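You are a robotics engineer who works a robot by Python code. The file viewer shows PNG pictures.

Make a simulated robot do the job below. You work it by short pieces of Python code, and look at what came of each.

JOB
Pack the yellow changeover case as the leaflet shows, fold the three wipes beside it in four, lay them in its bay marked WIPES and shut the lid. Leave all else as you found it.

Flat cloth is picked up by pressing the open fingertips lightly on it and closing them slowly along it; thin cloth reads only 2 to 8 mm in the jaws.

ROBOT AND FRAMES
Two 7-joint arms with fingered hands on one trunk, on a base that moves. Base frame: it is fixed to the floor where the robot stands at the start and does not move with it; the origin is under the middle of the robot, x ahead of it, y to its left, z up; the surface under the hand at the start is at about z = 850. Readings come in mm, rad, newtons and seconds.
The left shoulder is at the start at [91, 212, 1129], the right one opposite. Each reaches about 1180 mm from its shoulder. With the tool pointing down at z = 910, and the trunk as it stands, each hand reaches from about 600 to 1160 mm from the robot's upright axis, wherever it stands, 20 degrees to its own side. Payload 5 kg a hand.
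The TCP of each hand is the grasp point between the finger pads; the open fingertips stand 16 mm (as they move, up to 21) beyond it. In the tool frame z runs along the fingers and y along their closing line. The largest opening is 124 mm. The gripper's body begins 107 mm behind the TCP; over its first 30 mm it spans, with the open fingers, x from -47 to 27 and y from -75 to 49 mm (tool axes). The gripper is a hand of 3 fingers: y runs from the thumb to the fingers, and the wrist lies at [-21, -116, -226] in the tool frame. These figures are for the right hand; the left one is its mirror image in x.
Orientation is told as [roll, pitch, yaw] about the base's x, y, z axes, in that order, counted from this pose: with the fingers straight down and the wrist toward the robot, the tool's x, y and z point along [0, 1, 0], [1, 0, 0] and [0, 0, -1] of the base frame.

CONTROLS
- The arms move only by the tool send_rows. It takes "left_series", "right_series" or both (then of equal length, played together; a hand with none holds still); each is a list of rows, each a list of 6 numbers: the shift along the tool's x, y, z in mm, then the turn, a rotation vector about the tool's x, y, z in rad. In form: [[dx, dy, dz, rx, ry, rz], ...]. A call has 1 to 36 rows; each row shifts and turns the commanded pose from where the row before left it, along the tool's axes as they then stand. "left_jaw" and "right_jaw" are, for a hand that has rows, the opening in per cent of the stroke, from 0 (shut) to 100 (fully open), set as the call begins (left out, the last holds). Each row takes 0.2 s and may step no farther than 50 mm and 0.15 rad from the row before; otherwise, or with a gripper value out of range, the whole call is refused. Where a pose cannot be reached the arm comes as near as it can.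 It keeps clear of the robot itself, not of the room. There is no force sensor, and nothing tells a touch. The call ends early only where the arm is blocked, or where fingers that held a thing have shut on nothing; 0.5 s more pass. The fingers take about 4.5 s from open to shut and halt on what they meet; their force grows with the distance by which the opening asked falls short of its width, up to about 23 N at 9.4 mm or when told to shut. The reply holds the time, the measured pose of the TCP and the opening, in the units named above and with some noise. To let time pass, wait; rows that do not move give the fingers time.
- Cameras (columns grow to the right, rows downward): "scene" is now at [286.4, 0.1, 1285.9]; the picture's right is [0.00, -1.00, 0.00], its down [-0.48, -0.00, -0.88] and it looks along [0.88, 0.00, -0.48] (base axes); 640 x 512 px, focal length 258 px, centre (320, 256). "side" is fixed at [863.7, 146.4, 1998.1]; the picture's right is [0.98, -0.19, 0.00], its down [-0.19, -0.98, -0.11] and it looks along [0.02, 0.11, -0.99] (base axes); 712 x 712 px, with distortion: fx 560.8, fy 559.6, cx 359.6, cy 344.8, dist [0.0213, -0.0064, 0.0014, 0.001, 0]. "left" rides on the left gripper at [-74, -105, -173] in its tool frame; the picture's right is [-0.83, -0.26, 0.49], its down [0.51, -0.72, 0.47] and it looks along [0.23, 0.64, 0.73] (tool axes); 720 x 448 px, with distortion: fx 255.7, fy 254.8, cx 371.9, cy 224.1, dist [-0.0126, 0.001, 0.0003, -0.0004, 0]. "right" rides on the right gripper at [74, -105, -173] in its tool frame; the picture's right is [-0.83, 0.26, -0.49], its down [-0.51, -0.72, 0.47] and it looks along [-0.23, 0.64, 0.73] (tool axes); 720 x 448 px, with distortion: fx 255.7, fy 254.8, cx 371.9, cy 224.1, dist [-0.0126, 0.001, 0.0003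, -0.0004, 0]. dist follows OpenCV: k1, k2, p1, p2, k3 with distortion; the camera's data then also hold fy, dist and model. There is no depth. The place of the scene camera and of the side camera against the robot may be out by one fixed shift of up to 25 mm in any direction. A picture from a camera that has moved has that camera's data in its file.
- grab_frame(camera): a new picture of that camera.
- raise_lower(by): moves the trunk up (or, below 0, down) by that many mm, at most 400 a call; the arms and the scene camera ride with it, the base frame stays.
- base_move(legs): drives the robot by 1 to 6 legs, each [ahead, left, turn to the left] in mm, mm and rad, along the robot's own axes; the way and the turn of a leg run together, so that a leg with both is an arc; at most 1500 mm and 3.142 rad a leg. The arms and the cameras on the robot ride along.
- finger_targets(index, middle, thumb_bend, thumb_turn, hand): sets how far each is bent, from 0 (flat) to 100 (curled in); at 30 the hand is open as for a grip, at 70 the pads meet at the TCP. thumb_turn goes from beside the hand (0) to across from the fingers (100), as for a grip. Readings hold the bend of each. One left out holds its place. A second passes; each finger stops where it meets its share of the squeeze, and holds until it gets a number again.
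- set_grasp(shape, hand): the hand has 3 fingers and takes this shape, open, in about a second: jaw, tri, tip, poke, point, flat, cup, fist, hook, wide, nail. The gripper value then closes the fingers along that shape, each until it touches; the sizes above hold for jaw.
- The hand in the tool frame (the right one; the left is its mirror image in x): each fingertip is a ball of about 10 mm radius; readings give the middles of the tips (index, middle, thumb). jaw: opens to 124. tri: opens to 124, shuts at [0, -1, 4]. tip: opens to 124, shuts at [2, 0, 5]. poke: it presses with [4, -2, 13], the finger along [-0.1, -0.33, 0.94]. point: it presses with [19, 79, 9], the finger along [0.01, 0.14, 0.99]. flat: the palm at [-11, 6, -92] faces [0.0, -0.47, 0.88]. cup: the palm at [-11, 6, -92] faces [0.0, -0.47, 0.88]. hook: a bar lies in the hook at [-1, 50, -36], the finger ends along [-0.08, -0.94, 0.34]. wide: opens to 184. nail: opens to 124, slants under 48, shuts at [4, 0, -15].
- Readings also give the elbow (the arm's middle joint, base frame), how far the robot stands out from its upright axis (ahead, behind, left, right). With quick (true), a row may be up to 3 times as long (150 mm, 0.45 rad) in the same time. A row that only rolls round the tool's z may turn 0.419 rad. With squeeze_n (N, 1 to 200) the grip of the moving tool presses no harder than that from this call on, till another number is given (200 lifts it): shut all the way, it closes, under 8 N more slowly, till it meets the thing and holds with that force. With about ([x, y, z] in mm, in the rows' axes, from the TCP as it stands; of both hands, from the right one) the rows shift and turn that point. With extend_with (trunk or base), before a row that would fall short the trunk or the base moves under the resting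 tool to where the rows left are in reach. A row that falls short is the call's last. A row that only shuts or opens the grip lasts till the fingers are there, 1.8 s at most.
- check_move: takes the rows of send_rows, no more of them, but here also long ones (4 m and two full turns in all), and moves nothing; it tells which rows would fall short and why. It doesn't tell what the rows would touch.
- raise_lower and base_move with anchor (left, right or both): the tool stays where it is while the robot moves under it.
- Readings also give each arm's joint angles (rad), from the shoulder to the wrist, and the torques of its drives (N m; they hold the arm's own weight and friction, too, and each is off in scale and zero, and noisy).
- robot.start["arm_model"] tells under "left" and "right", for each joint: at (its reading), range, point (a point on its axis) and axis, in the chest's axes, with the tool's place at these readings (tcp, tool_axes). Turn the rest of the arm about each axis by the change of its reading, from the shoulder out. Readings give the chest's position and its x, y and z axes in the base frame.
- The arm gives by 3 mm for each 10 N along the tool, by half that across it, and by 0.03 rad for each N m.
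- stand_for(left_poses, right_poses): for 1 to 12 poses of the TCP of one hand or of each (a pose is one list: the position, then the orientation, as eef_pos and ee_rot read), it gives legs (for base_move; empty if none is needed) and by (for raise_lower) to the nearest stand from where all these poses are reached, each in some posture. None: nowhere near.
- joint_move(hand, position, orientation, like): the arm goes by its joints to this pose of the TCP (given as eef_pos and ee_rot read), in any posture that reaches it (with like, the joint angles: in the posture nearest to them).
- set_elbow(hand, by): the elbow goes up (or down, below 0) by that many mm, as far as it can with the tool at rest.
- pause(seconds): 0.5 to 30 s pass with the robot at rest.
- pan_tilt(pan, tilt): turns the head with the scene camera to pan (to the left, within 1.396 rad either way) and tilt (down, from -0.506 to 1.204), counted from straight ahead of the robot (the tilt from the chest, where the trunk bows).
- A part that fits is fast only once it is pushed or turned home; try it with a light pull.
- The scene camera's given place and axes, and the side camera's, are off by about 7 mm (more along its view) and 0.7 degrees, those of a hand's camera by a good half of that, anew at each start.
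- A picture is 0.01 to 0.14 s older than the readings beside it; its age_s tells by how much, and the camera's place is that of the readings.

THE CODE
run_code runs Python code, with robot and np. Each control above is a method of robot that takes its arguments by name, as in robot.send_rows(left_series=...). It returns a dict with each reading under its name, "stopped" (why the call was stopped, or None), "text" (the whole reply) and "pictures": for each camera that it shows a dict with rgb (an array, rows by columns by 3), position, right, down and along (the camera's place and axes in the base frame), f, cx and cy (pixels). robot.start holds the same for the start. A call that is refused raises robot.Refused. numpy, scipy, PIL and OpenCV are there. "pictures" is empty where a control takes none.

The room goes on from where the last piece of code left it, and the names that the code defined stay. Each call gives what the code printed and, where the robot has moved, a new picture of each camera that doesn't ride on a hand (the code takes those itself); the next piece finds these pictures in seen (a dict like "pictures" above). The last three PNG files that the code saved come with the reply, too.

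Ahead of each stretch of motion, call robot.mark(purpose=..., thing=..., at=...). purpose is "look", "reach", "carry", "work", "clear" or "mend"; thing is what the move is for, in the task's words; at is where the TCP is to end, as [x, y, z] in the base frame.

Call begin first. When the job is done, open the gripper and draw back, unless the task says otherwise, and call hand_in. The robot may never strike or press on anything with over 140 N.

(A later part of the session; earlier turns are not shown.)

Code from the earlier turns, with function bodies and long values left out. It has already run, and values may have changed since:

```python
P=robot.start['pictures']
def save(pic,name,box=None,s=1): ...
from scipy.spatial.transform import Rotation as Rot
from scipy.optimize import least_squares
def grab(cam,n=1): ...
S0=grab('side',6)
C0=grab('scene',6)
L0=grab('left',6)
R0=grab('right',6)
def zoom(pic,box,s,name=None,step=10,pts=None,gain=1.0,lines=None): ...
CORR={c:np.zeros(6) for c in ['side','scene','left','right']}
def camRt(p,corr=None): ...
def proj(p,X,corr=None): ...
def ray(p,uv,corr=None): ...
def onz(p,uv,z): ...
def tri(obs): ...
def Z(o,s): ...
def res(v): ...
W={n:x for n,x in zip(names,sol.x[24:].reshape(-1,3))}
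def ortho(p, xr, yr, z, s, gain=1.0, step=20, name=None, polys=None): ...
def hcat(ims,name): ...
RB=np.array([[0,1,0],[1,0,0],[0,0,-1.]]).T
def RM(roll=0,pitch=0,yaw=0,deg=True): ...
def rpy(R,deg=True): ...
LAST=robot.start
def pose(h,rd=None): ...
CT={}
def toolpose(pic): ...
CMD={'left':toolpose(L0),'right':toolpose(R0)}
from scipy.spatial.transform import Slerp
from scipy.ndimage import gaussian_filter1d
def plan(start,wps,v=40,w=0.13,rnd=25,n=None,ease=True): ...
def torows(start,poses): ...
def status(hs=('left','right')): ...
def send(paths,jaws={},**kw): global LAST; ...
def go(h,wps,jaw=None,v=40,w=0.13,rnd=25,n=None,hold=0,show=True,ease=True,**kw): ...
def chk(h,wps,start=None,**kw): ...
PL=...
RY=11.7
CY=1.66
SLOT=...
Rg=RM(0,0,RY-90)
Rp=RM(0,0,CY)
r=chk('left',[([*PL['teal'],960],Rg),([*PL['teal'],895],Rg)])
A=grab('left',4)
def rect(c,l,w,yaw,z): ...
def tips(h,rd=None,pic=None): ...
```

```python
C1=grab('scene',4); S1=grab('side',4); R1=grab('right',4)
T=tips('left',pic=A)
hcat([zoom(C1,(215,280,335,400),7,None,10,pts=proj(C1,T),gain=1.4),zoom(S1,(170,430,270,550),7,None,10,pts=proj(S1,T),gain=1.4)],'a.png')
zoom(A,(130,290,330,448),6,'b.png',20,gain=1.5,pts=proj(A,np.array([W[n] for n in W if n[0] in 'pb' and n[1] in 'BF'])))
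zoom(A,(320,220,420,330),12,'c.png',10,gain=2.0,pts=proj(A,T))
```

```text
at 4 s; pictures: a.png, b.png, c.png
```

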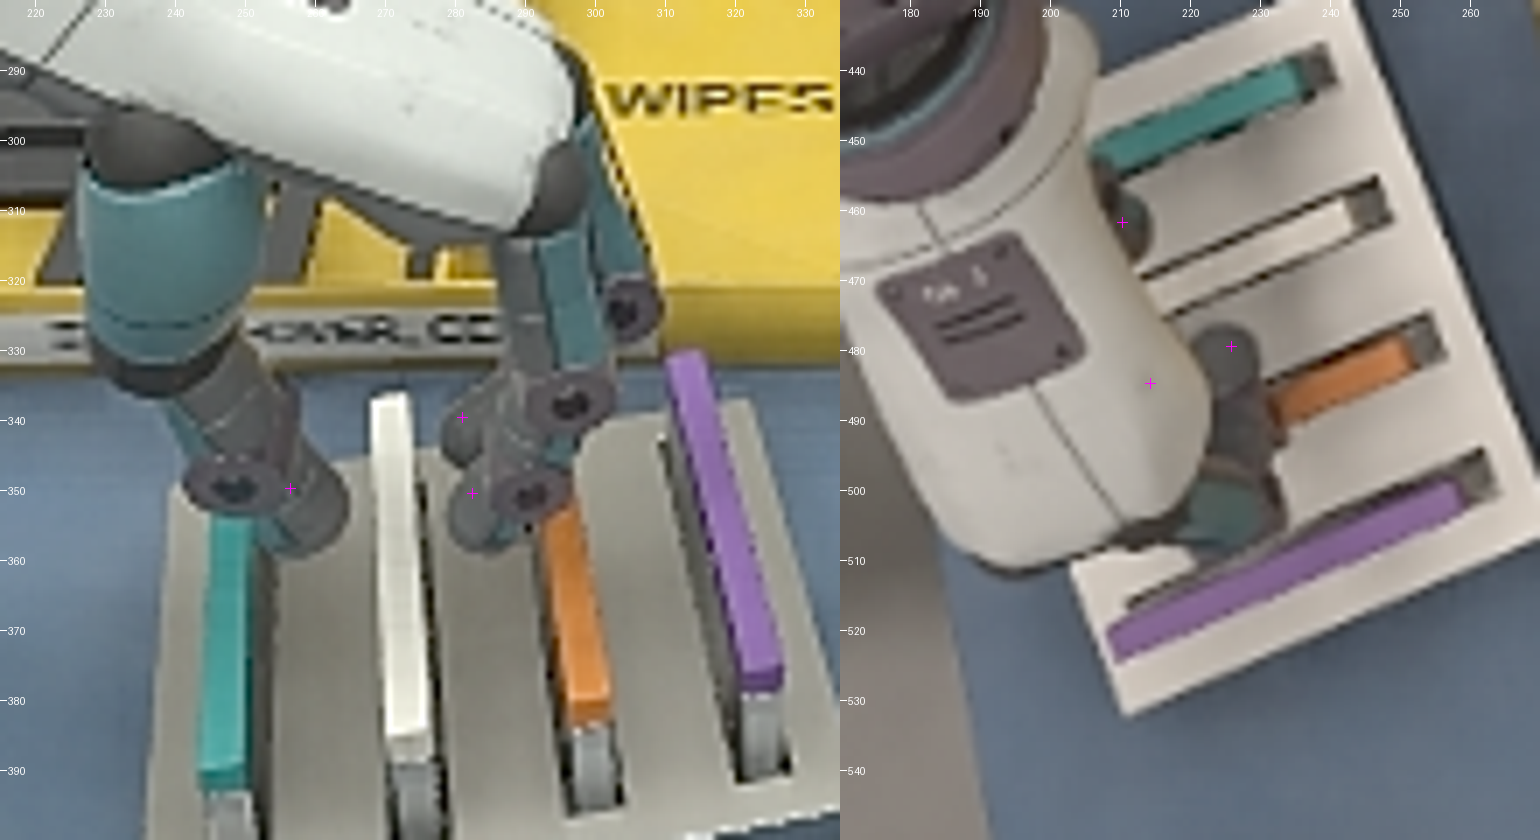

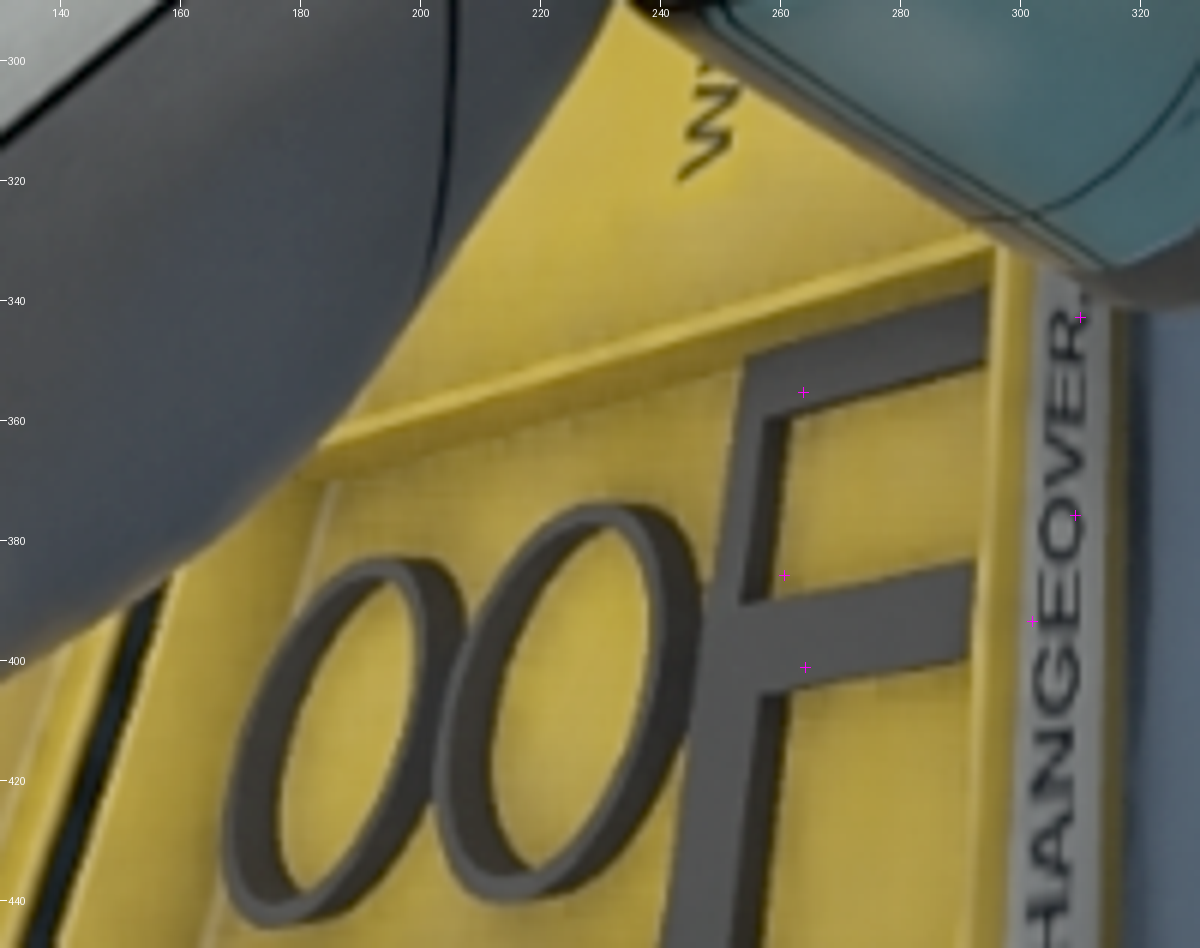

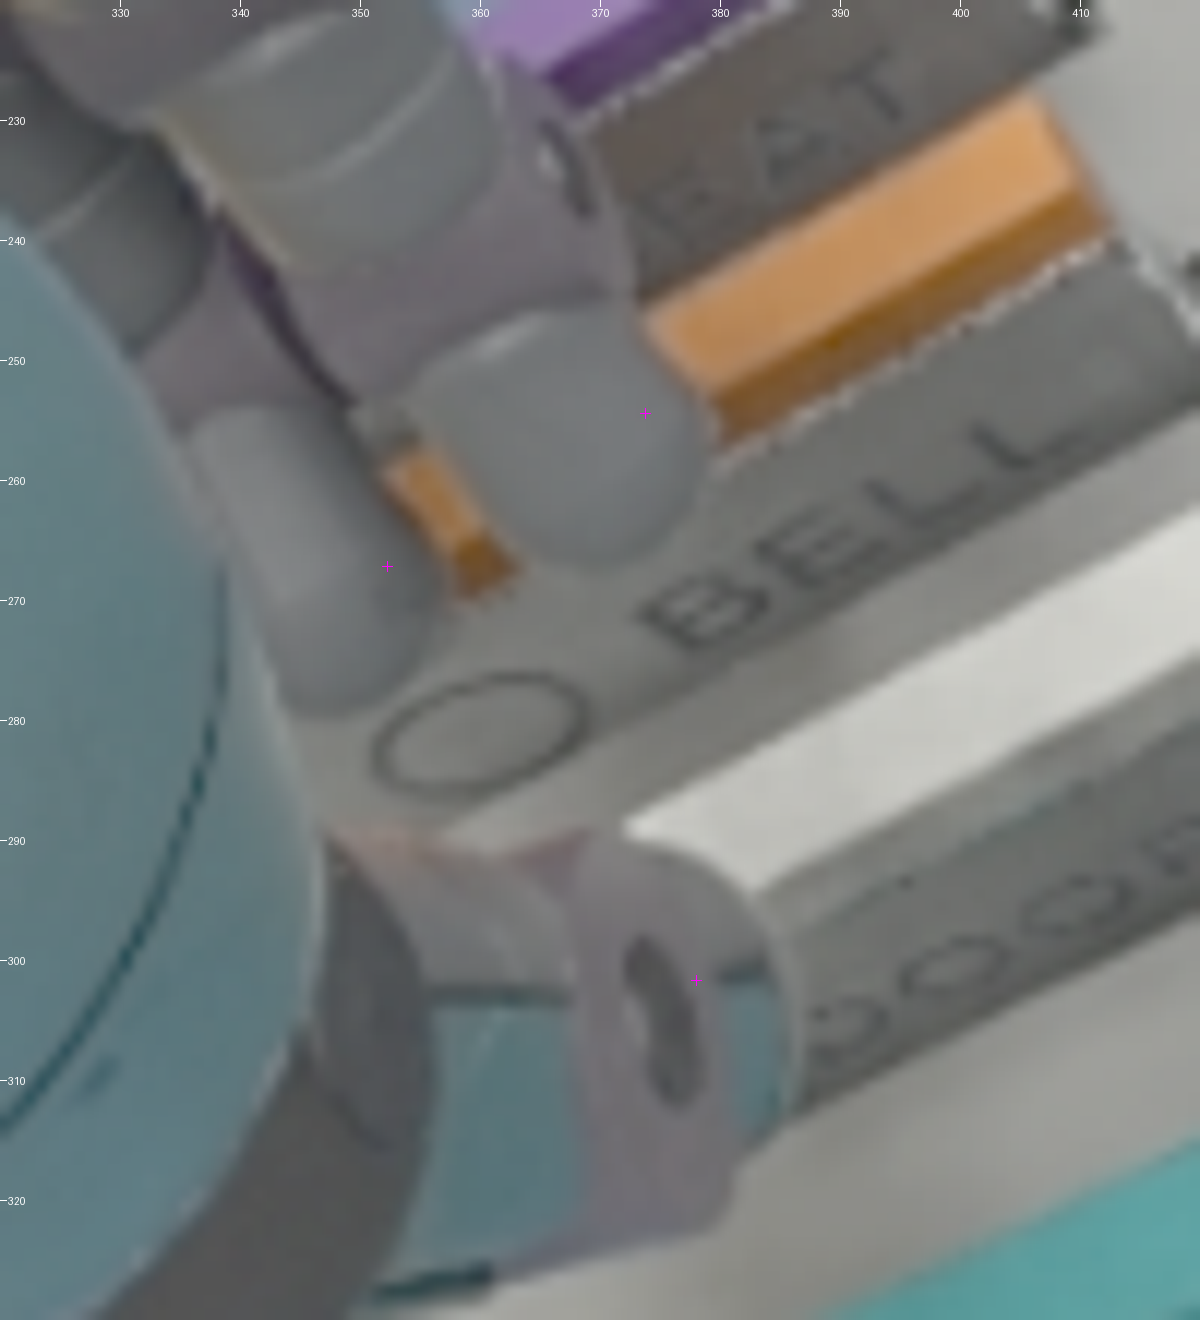

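```python
def pnp(pic,X,uv,sig=0.4,prior=(6,0.012),show=True):
    c0=CORR[pic['cam']]; X=np.array(X);uv=np.array(uv)
    f=lambda c:np.r_[((proj(pic,X,c)-uv)/sig).ravel(),(c-c0)[:3]/prior[0],(c-c0)[3:]/prior[1]]
    c=least_squares(f,c0,loss='soft_l1',x_scale=[1,1,1,.003,.003,.003]).x
    R1_,t1=camRt(pic,c);R0_,t0=camRt(pic)
    if show: print('pnp err',np.linalg.norm(proj(pic,X,c)-uv,axis=1),'cam shift',t1-t0,'rot',np.degrees(Rot.from_matrix(R1_@R0_.T).as_rotvec()).round(2))
    return fixed(pic,R1_,t1)
CORR['fix']=np.zeros(6)
def fixed(pic,R,t):
    q=dict(pic);q['told']=pic.get('told',pic);q['cam']='fix';q['position']=t;q['right'],q['down'],q['along']=R.T;return q
a=Z((260,150),5);b=Z((130,290),6)
XA=[W['kFR'],W['kFL'],W['kBL'],W['pBR'],W['pBL'],W['bBR']]
UA=[a(757,256),a(1131,938),a(477,1222),b(763,419),b(741,606),b(759,694)]
Af=pnp(A,XA,UA)
sc=Z((215,280),7); sd=Z((170,430),7)
ti=tri([(Af,(369.0,257.0)),(C1,sc(481,519))]); tm=tri([(Af,(347.3,269.2)),(C1,sc(471,437)),(S1,sd(385,356))]); tt=tri([(C1,sc(308,516)),(S1,sd(278,232))])
print(np.array([ti,tm,tt]),'\n told',T,'\n diff',np.array([ti,tm,tt])-T)
jt=tri([(Af,(375,305.3)),(C1,sc(235,489))]); ji=tri([(Af,(367.3,233.8)),(C1,sc(532,494))]); ji2=tri([(Af,a(430,272)),(C1,sc(570,405))])
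p,R=toolpose(A)
print('joints rel tip',R.T@(jt-tt),R.T@(ji-ti),R.T@(ji2-ti))
for n,uv in [('teal near',[a(909,771),a(936,823)]),('teal far',[a(393,1022),a(402,1082)]),('white near',[a(807,558),a(829,603)]),('or near',[a(729,391),a(748,428)]),('pu near',[a(667,257),a(684,287)])]:
    print(n,onz(Af,np.array(uv),899.5).mean(0),np.linalg.norm(np.diff(onz(Af,np.array(uv),899.5),axis=0)))
```

```text
pnp err [0.1 0.2 0.4 0.2 0.6 0.4] cam shift [-7.3 -3.5 -1.8] rot [-0.1  0.2 -0. ]
[[565.4  53.5 921.4]
 [588.4  59.  922.7]
 [565.5  96.1 919.3]] 
 told [[568.6  56.4 924. ]
 [591.4  61.9 924.5]
 [568.5  99.4 925.3]] 
 diff [[-3.2 -2.9 -2.7]
 [-3.  -2.9 -1.8]
 [-3.  -3.4 -6.1]]
joints rel tip [-11.  -12.3 -25.6] [-10.9  11.  -16.3] [-14.   20.9 -48.7]
teal near [516.3 106.5 899.5] 8.757114087568358
teal far [615.  127.9 899.5] 9.67845566221295
white near [524.9  66.8 899.5] 9.563937888403583
or near [532.8  27.5 899.5] 9.878790022458183
pu near [540.4 -11.1 899.5] 9.976928234884431
at 4 s; pictures: none, as the robot has not moved
```

```python
OFFR=np.array([3,3,2.5])
PL={'teal':np.array([565.4,117.0]),'white':np.array([573.8,77.3]),'orange':np.array([581.9,37.7]),'purple':np.array([589.7,-1.3])}
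g=np.array([*PL['white'],897])+OFFR
robot.mark(purpose='reach',thing='white plate',at=g.tolist())
go('left',[(g+[0,0,16],Rg),(g,Rg)],jaw=12,v=10,rnd=8)
C1=grab('scene',2); zoom(C1,(215,300,335,420),7,'a.png',10,gain=1.4)
go('left',[(g,Rg)],jaw=0,n=1)
A=grab('left',4);C1=grab('scene',3)
zoom(A,(280,170,520,400),5,'b.png',20,gain=1.5);zoom(C1,(215,300,335,420),7,'c.png',10,gain=1.4)
```

```text
left pos [577.2  80.3 905.5] rpy [  0.6  -0.9 -78. ] cmd [576.8  80.3 899.5] [  0.    0.  -78.3] open 15.6 tips [[-8.0, 15.9, 5.3], [15.3, 14.7, 3.0], [-0.1, -16.0, 3.4]] elbow [374.9, 563.9, 968.8]
t 5.3 stopped None chest [73.2, 0.1, 1140.1]
left pos [576.8  80.6 905. ] rpy [  0.6  -0.9 -78. ] cmd [576.8  80.3 899.5] [  0.    0.  -78.3] open 6.6 tips [[-8.4, 10.2, 4.6], [15.0, 9.2, 2.8], [0.4, -14.0, 2.9]] elbow [373.8, 564.0, 969.1]
t 6.4 stopped None chest [73.1, 0.3, 1140.0]
at 6 s; pictures: scene, side, a.png, b.png, c.png
```

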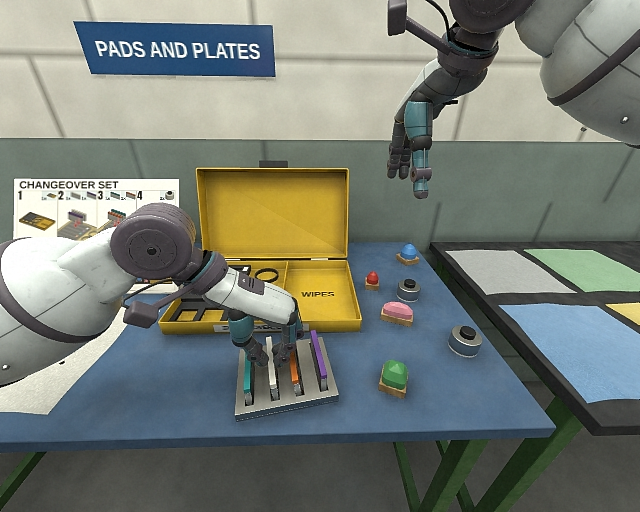

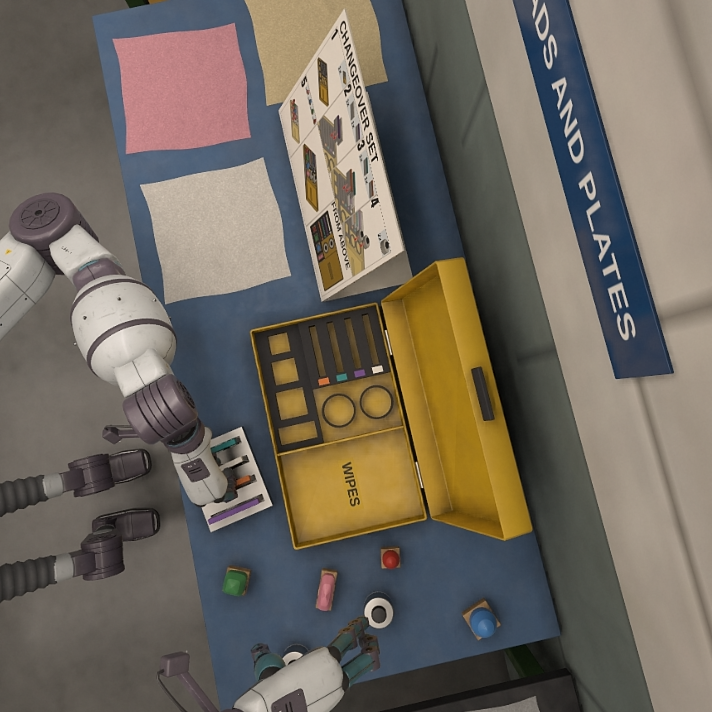

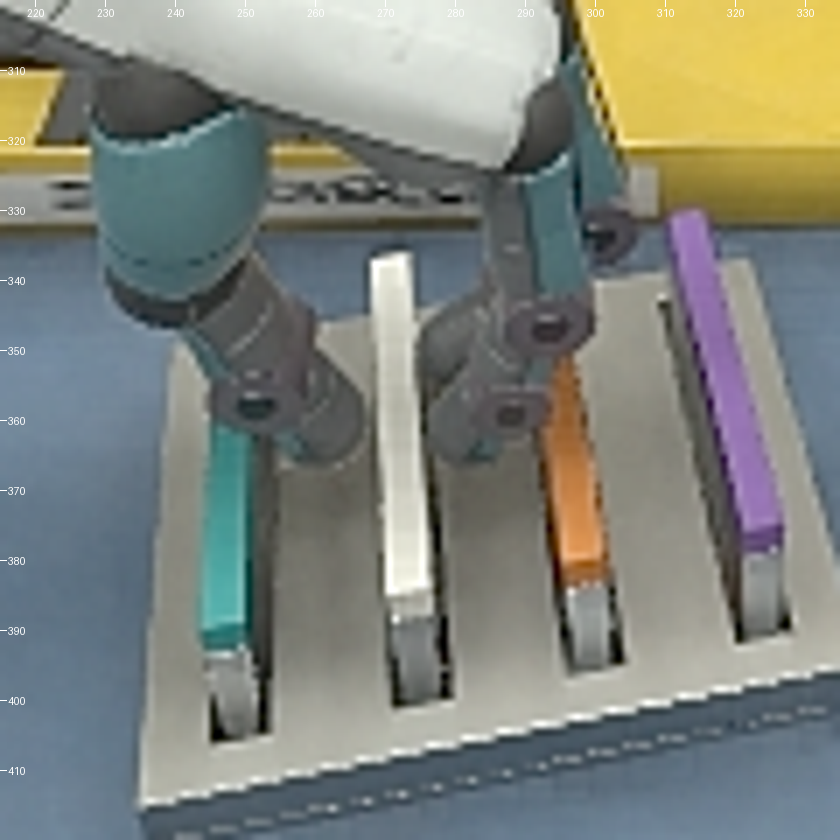

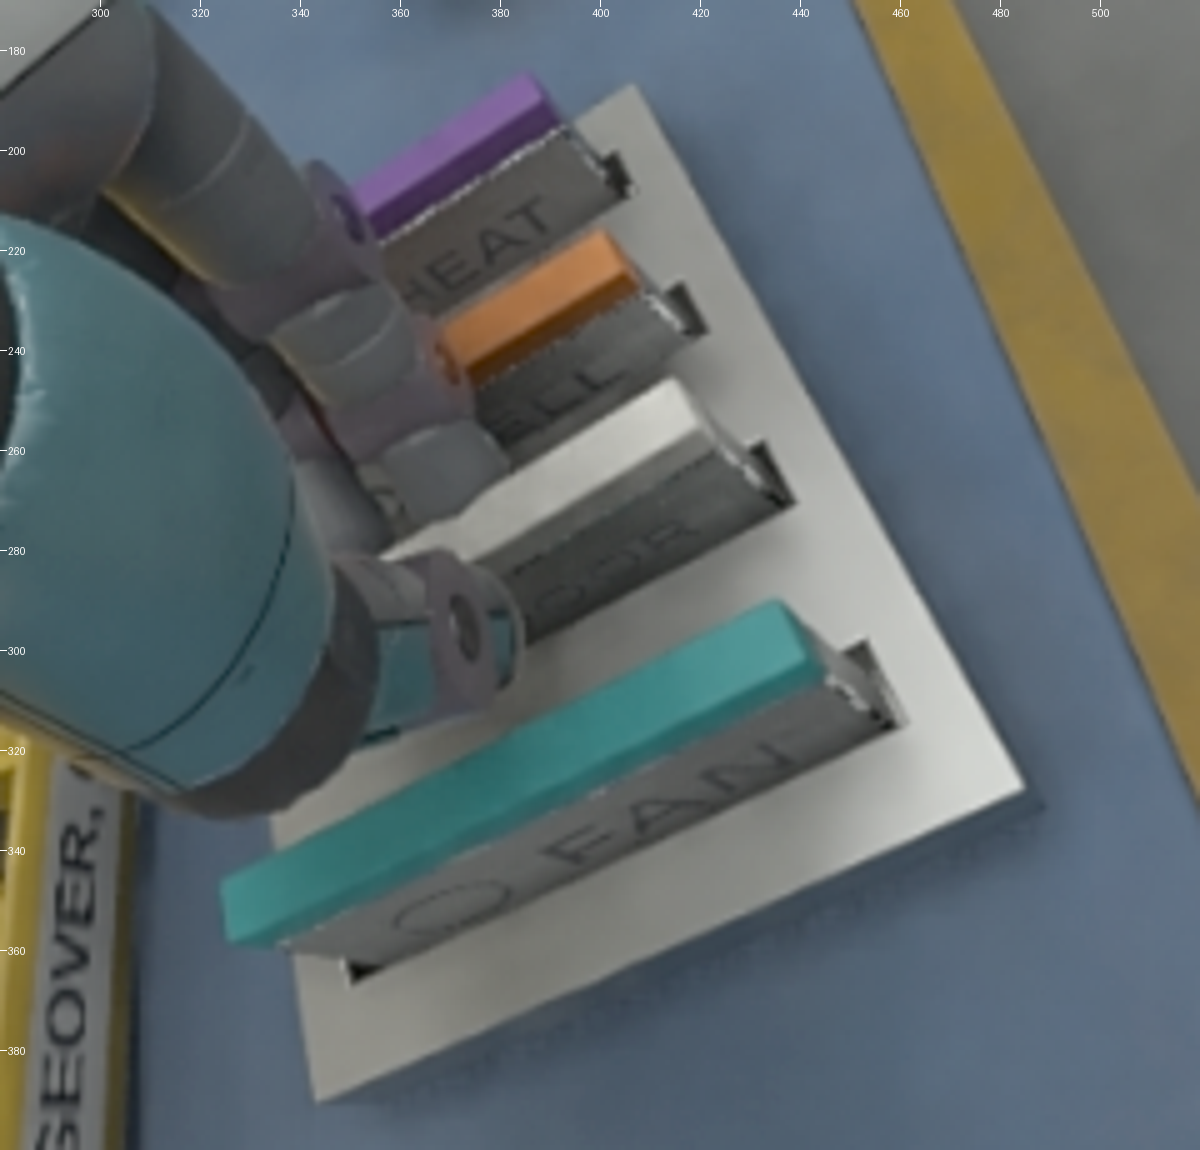

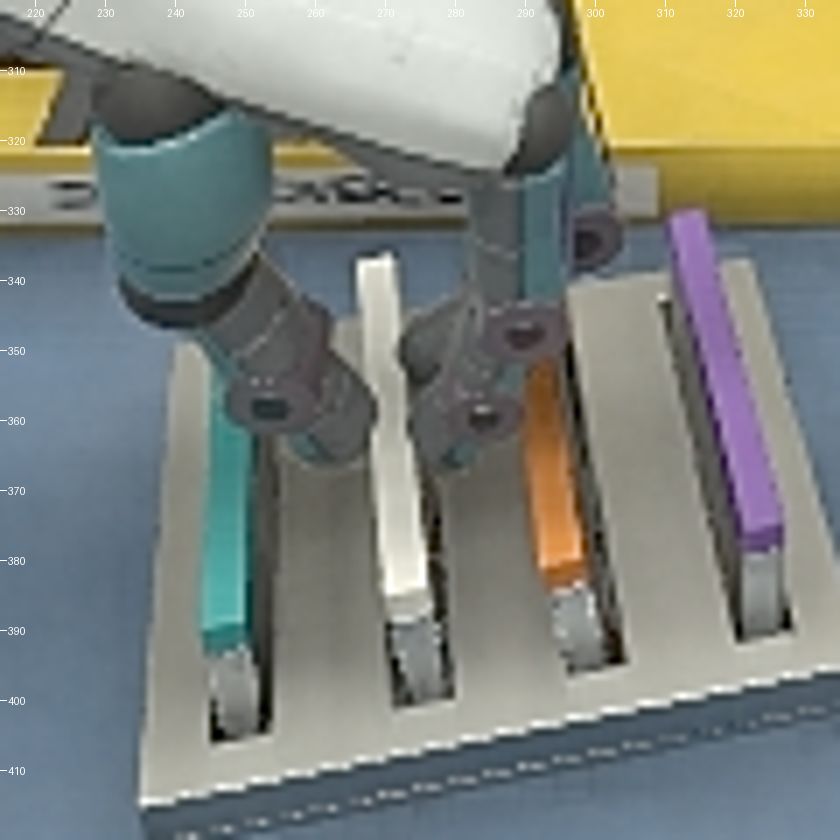

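```python
robot.mark(purpose='mend',thing='white plate',at=(g+[0,0,28]).tolist())
send({'left':[(g+[0,0,5.5],Rg)]*3+[(g+[0,0,10],Rg),(g+[0,0,20],Rg),(g+[0,0,28],Rg)]},{'left':12})
status(['left'])
LAST=robot.set_grasp(shape='tip',hand='left'); status(['left']); print(LAST['left_bend'])
go('left',[CMD['left']],jaw=12,n=1,hold=7)
print(LAST['left_bend'])
A=grab('left',4);C1=grab('scene',4);S1=grab('side',4)
T=tips('left',pic=A)-OFFR
zoom(A,(280,170,520,400),5,'b.png',20,gain=1.5);hcat([zoom(C1,(215,280,335,400),7,None,10,pts=proj(C1,T),gain=1.4),zoom(S1,(170,430,270,550),7,None,10,pts=proj(S1,T),gain=1.4)],'a.png')
```

```text
left pos [576.7  80.6 928. ] rpy [  0.    0.  -78.1] cmd [576.8  80.3 927.5] [  0.    0.  -78.3] open 15.0 tips [[-8.6, 17.2, 4.5], [15.2, 15.4, 3.6], [-0.1, -18.2, 3.3]] elbow [386.0, 560.1, 979.0]
t 8.1 stopped None chest [74.4, 0.2, 1139.9]
left pos [576.7  80.5 928.2] rpy [  0.   0. -78.] cmd [576.8  80.3 927.5] [  0.    0.  -78.3] open 114.6 tips [[-0.1, 69.7, 4.1], [13.7, -4.1, -56.3], [-0.8, -70.0, 2.9]] elbow [386.0, 560.1, 979.0]
t 9.0 stopped None chest [74.4, 0.1, 1139.9]
[31.0, 92.0, 31.0, 97.0]
left pos [576.7  80.5 928. ] rpy [  0.    0.  -78.1] cmd [576.8  80.3 927.5] [  0.    0.  -78.3] open 14.7 tips [[-1.8, 17.2, 4.9], [13.0, -4.6, -57.0], [-0.6, -18.5, 2.8]] elbow [386.0, 560.1, 979.0]
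t 12.7 stopped None chest [74.4, 0.1, 1139.9]
[64.0, 93.0, 65.0, 100.0]
at 13 s; pictures: scene, side, b.png, a.png
```

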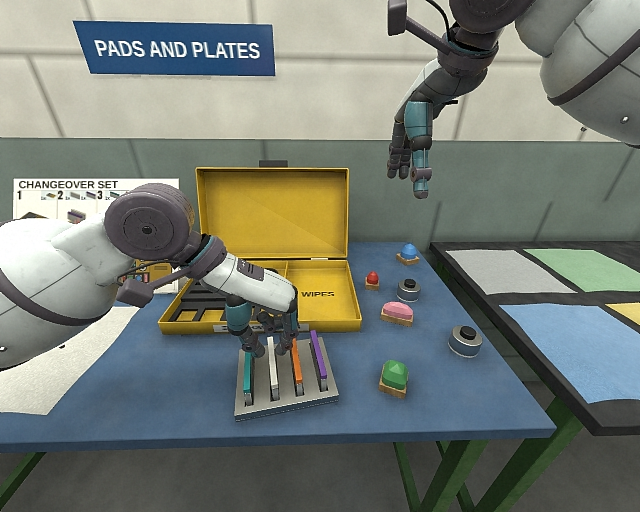

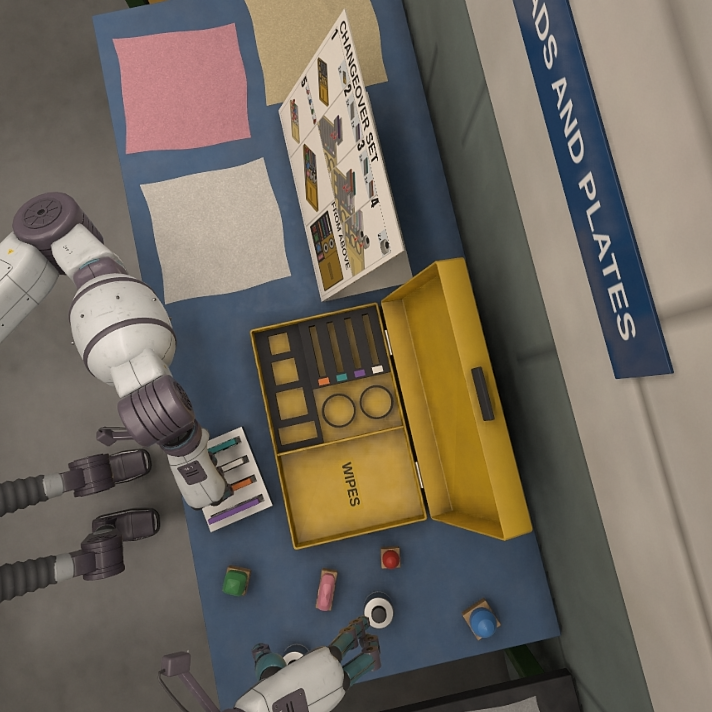

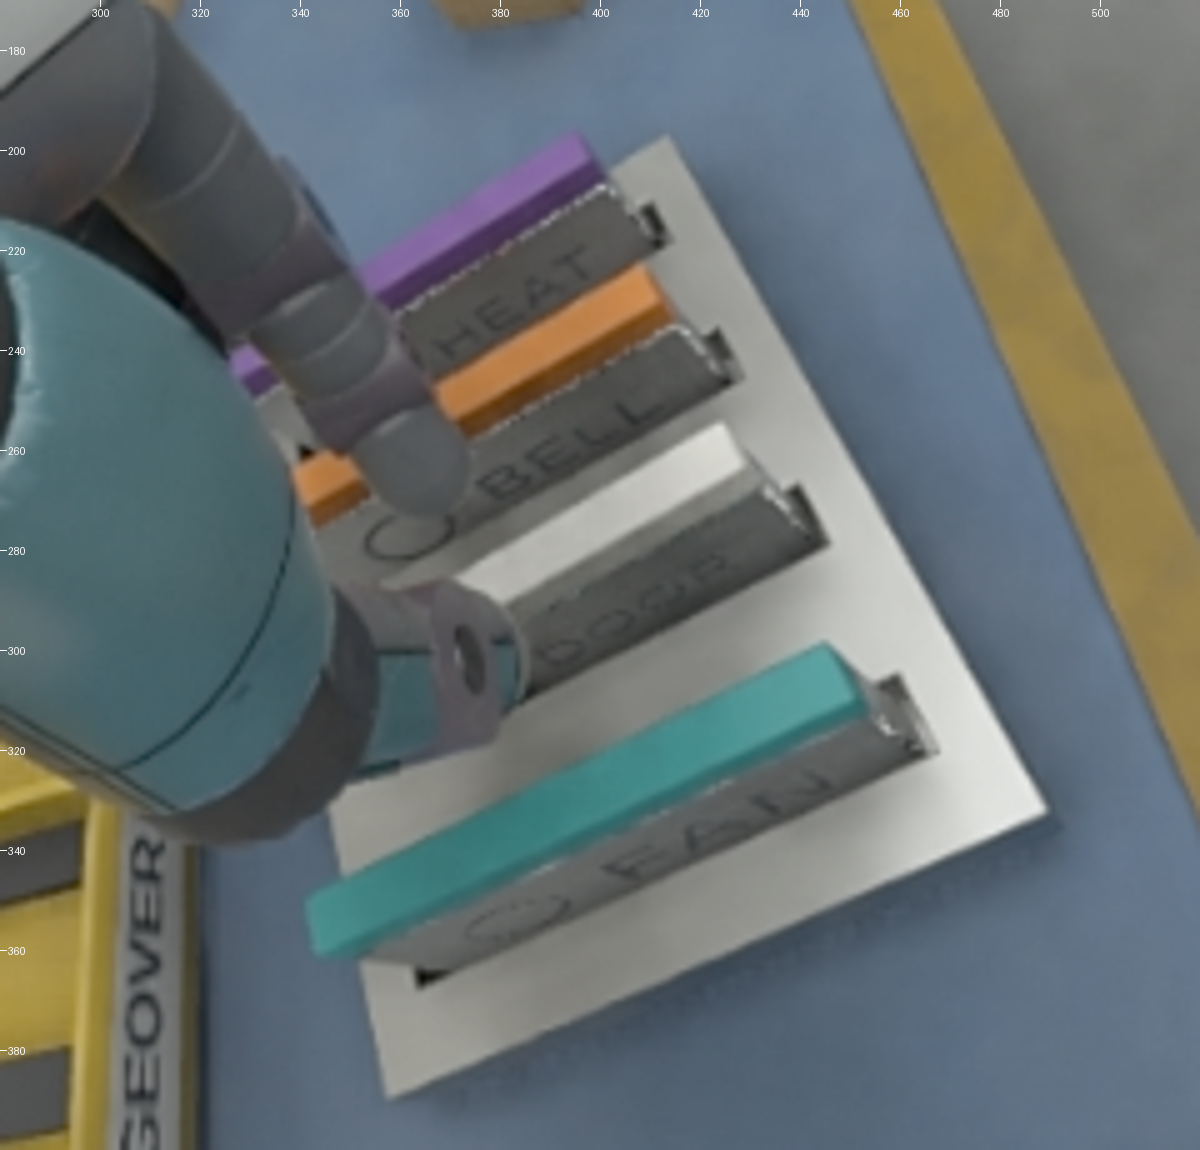

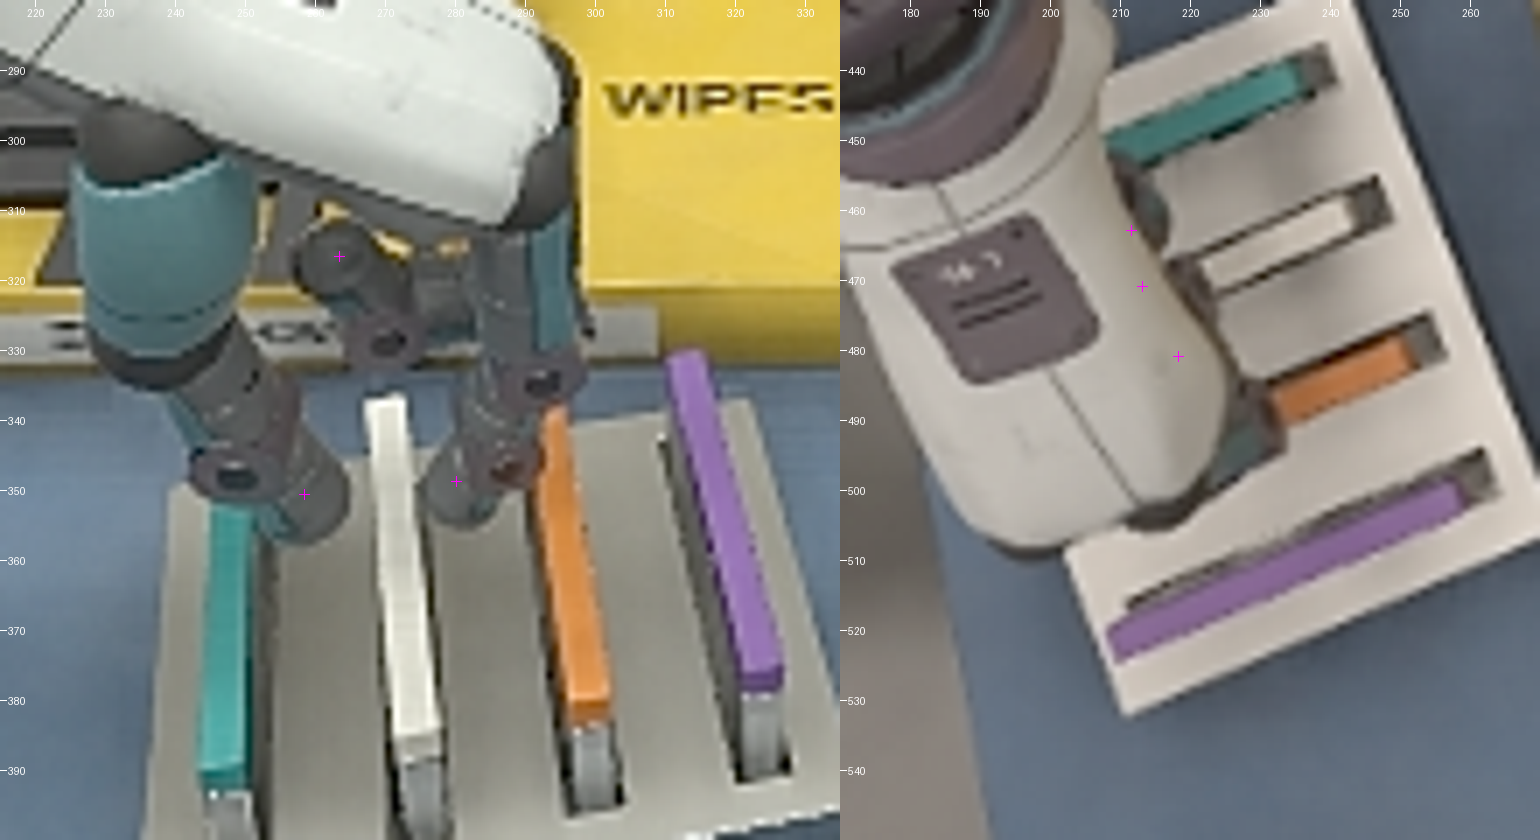

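```python
Rg=RM(0,0,-77)
g=np.array([*PL['white'],896.5])+OFFR+[0.8,-0.6,0]
robot.mark(purpose='reach',thing='white plate',at=g.tolist())
go('left',[(g,Rg)],v=10)
if abs(pose('left')[0][2]-g[2])<2.5:
    go('left',[(g,Rg)],jaw=0,n=1)
A=grab('left',4);C1=grab('scene',3)
zoom(A,(280,170,520,400),5,'b.png',20,gain=1.5);zoom(C1,(215,300,335,420),7,'c.png',10,gain=1.4)
```

```text
left pos [577.7  80.2 899.7] rpy [  0.   0. -77.] cmd [577.6  79.7 899. ] [  0.   0. -77.] open 14.7 tips [[-1.8, 17.2, 4.9], [13.0, -4.6, -57.0], [-0.6, -18.5, 2.8]] elbow [376.0, 562.1, 967.1]
t 14.1 stopped None chest [74.3, 0.2, 1140.0]
left pos [577.7  79.5 899. ] rpy [  0.    0.  -76.9] cmd [577.6  79.7 899. ] [  0.   0. -77.] open 4.4 tips [[-3.2, 9.8, 5.1], [13.4, -4.8, -63.7], [-0.2, -12.8, 2.3]] elbow [375.8, 561.9, 966.0]
t 15.4 stopped None chest [74.4, 0.1, 1139.9]
at 15 s; pictures: scene, side, b.png, c.png
```

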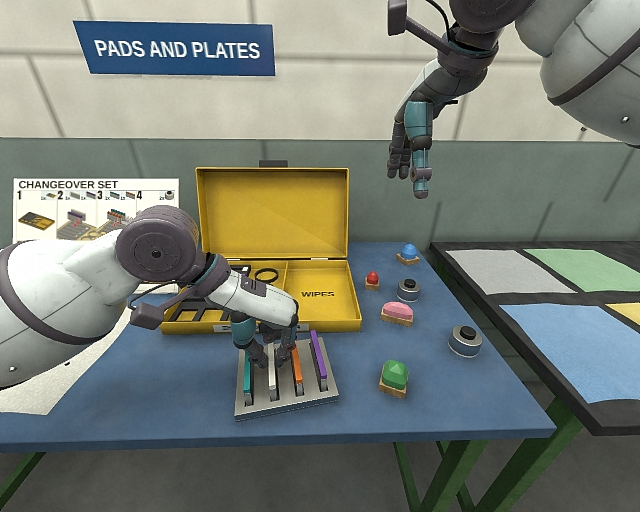

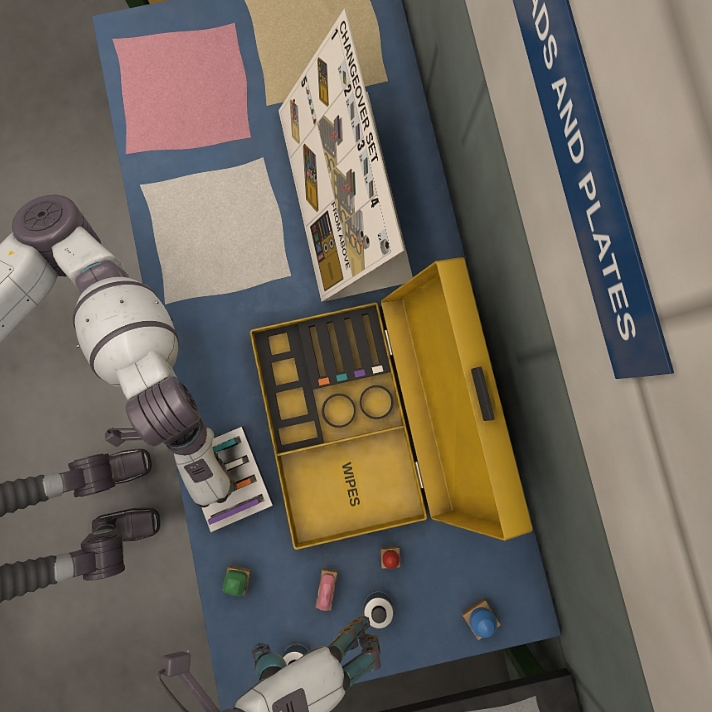

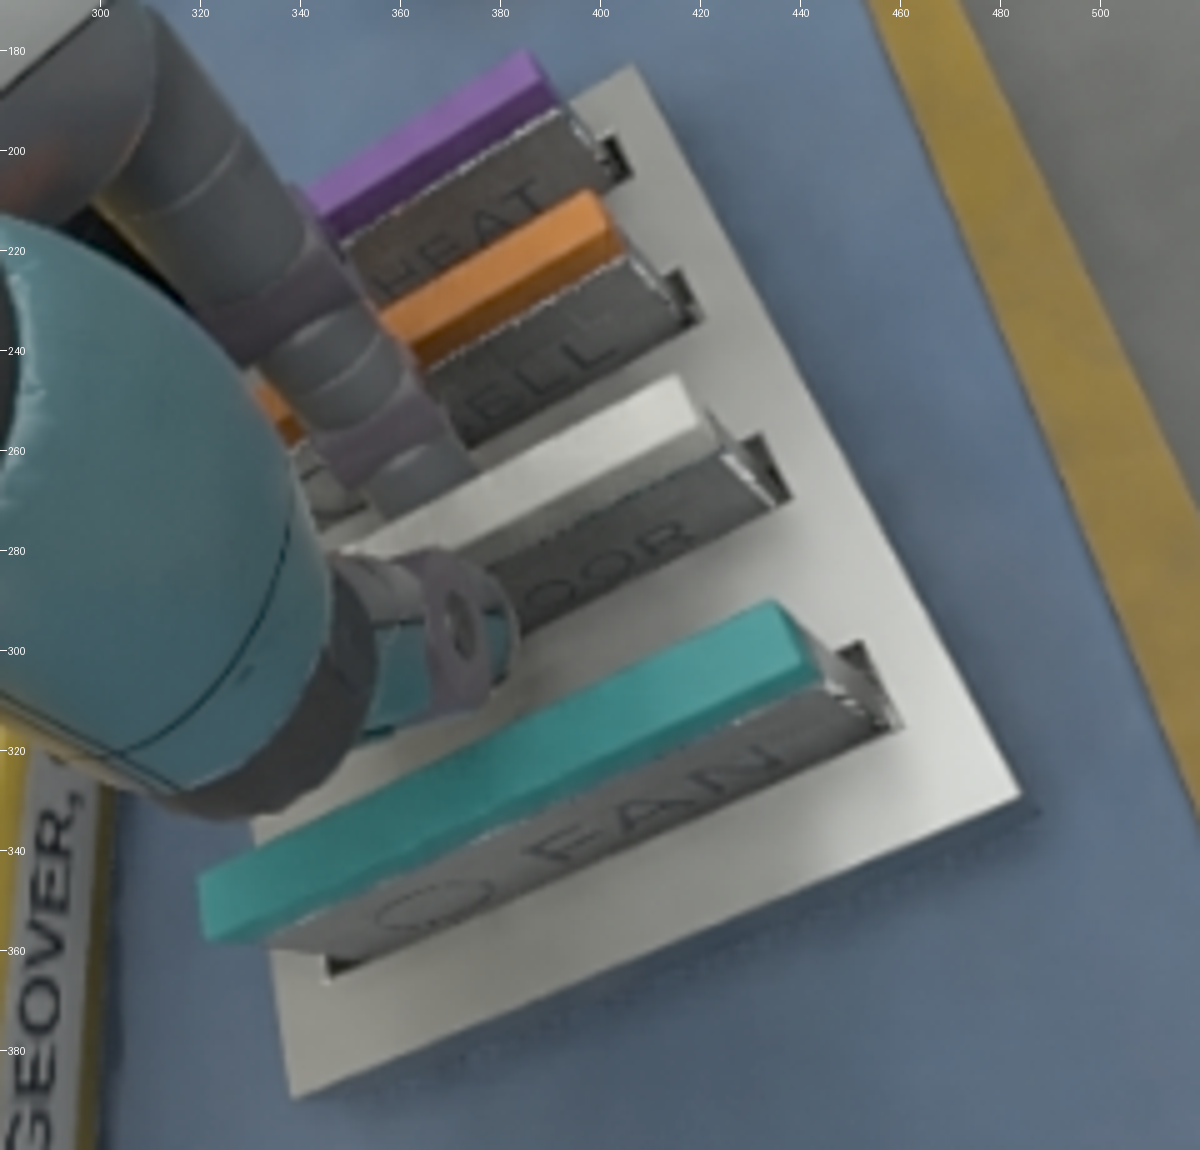

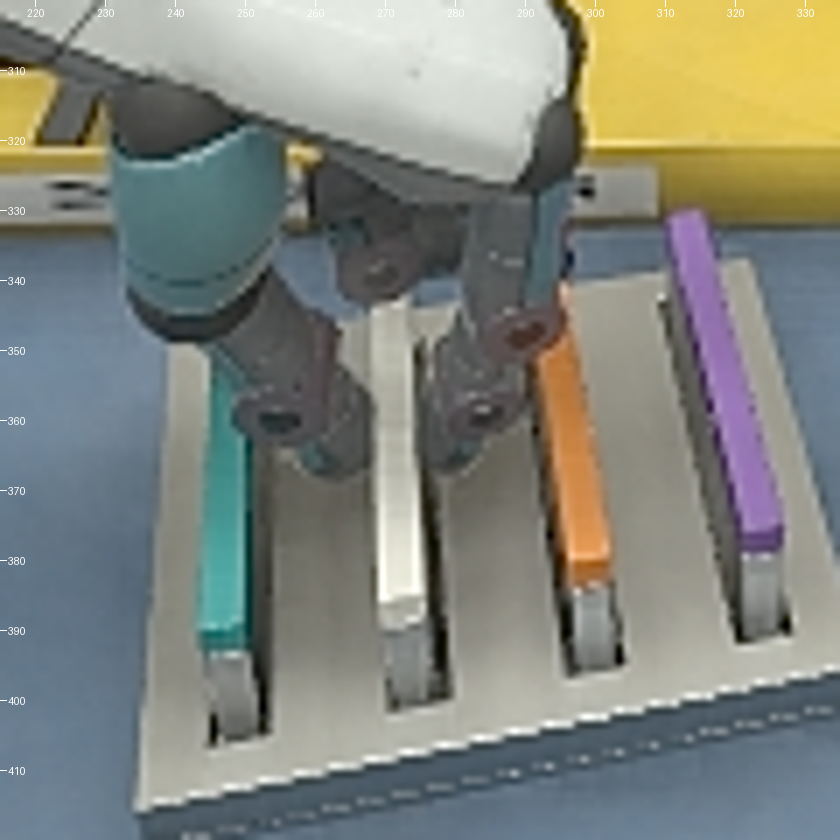

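```python
Ag=A; Cg=C1
robot.mark(purpose='carry',thing='white plate',at=[*SLOT['white'],900])
go('left',[(g+[0,0,68],Rg)],v=18)
A=grab('left',4);C1=grab('scene',4);S1=grab('side',4)
zoom(A,(280,170,520,400),5,'b.png',20,gain=1.5);hcat([zoom(C1,(215,280,335,400),7,None,10,gain=1.4),zoom(S1,(170,430,270,550),7,None,10,gain=1.4)],'a.png')
```

```text
left pos [577.2  79.9 967.4] rpy [  0.   0. -77.] cmd [577.6  79.7 967. ] [  0.   0. -77.] open 3.5 tips [[-3.2, 9.8, 5.1], [12.0, -2.1, -70.7], [1.7, -13.2, 3.2]] elbow [399.0, 555.0, 997.9]
t 17.0 stopped None chest [74.5, -0.1, 1140.4]
at 17 s; pictures: scene, side, b.png, a.png
```

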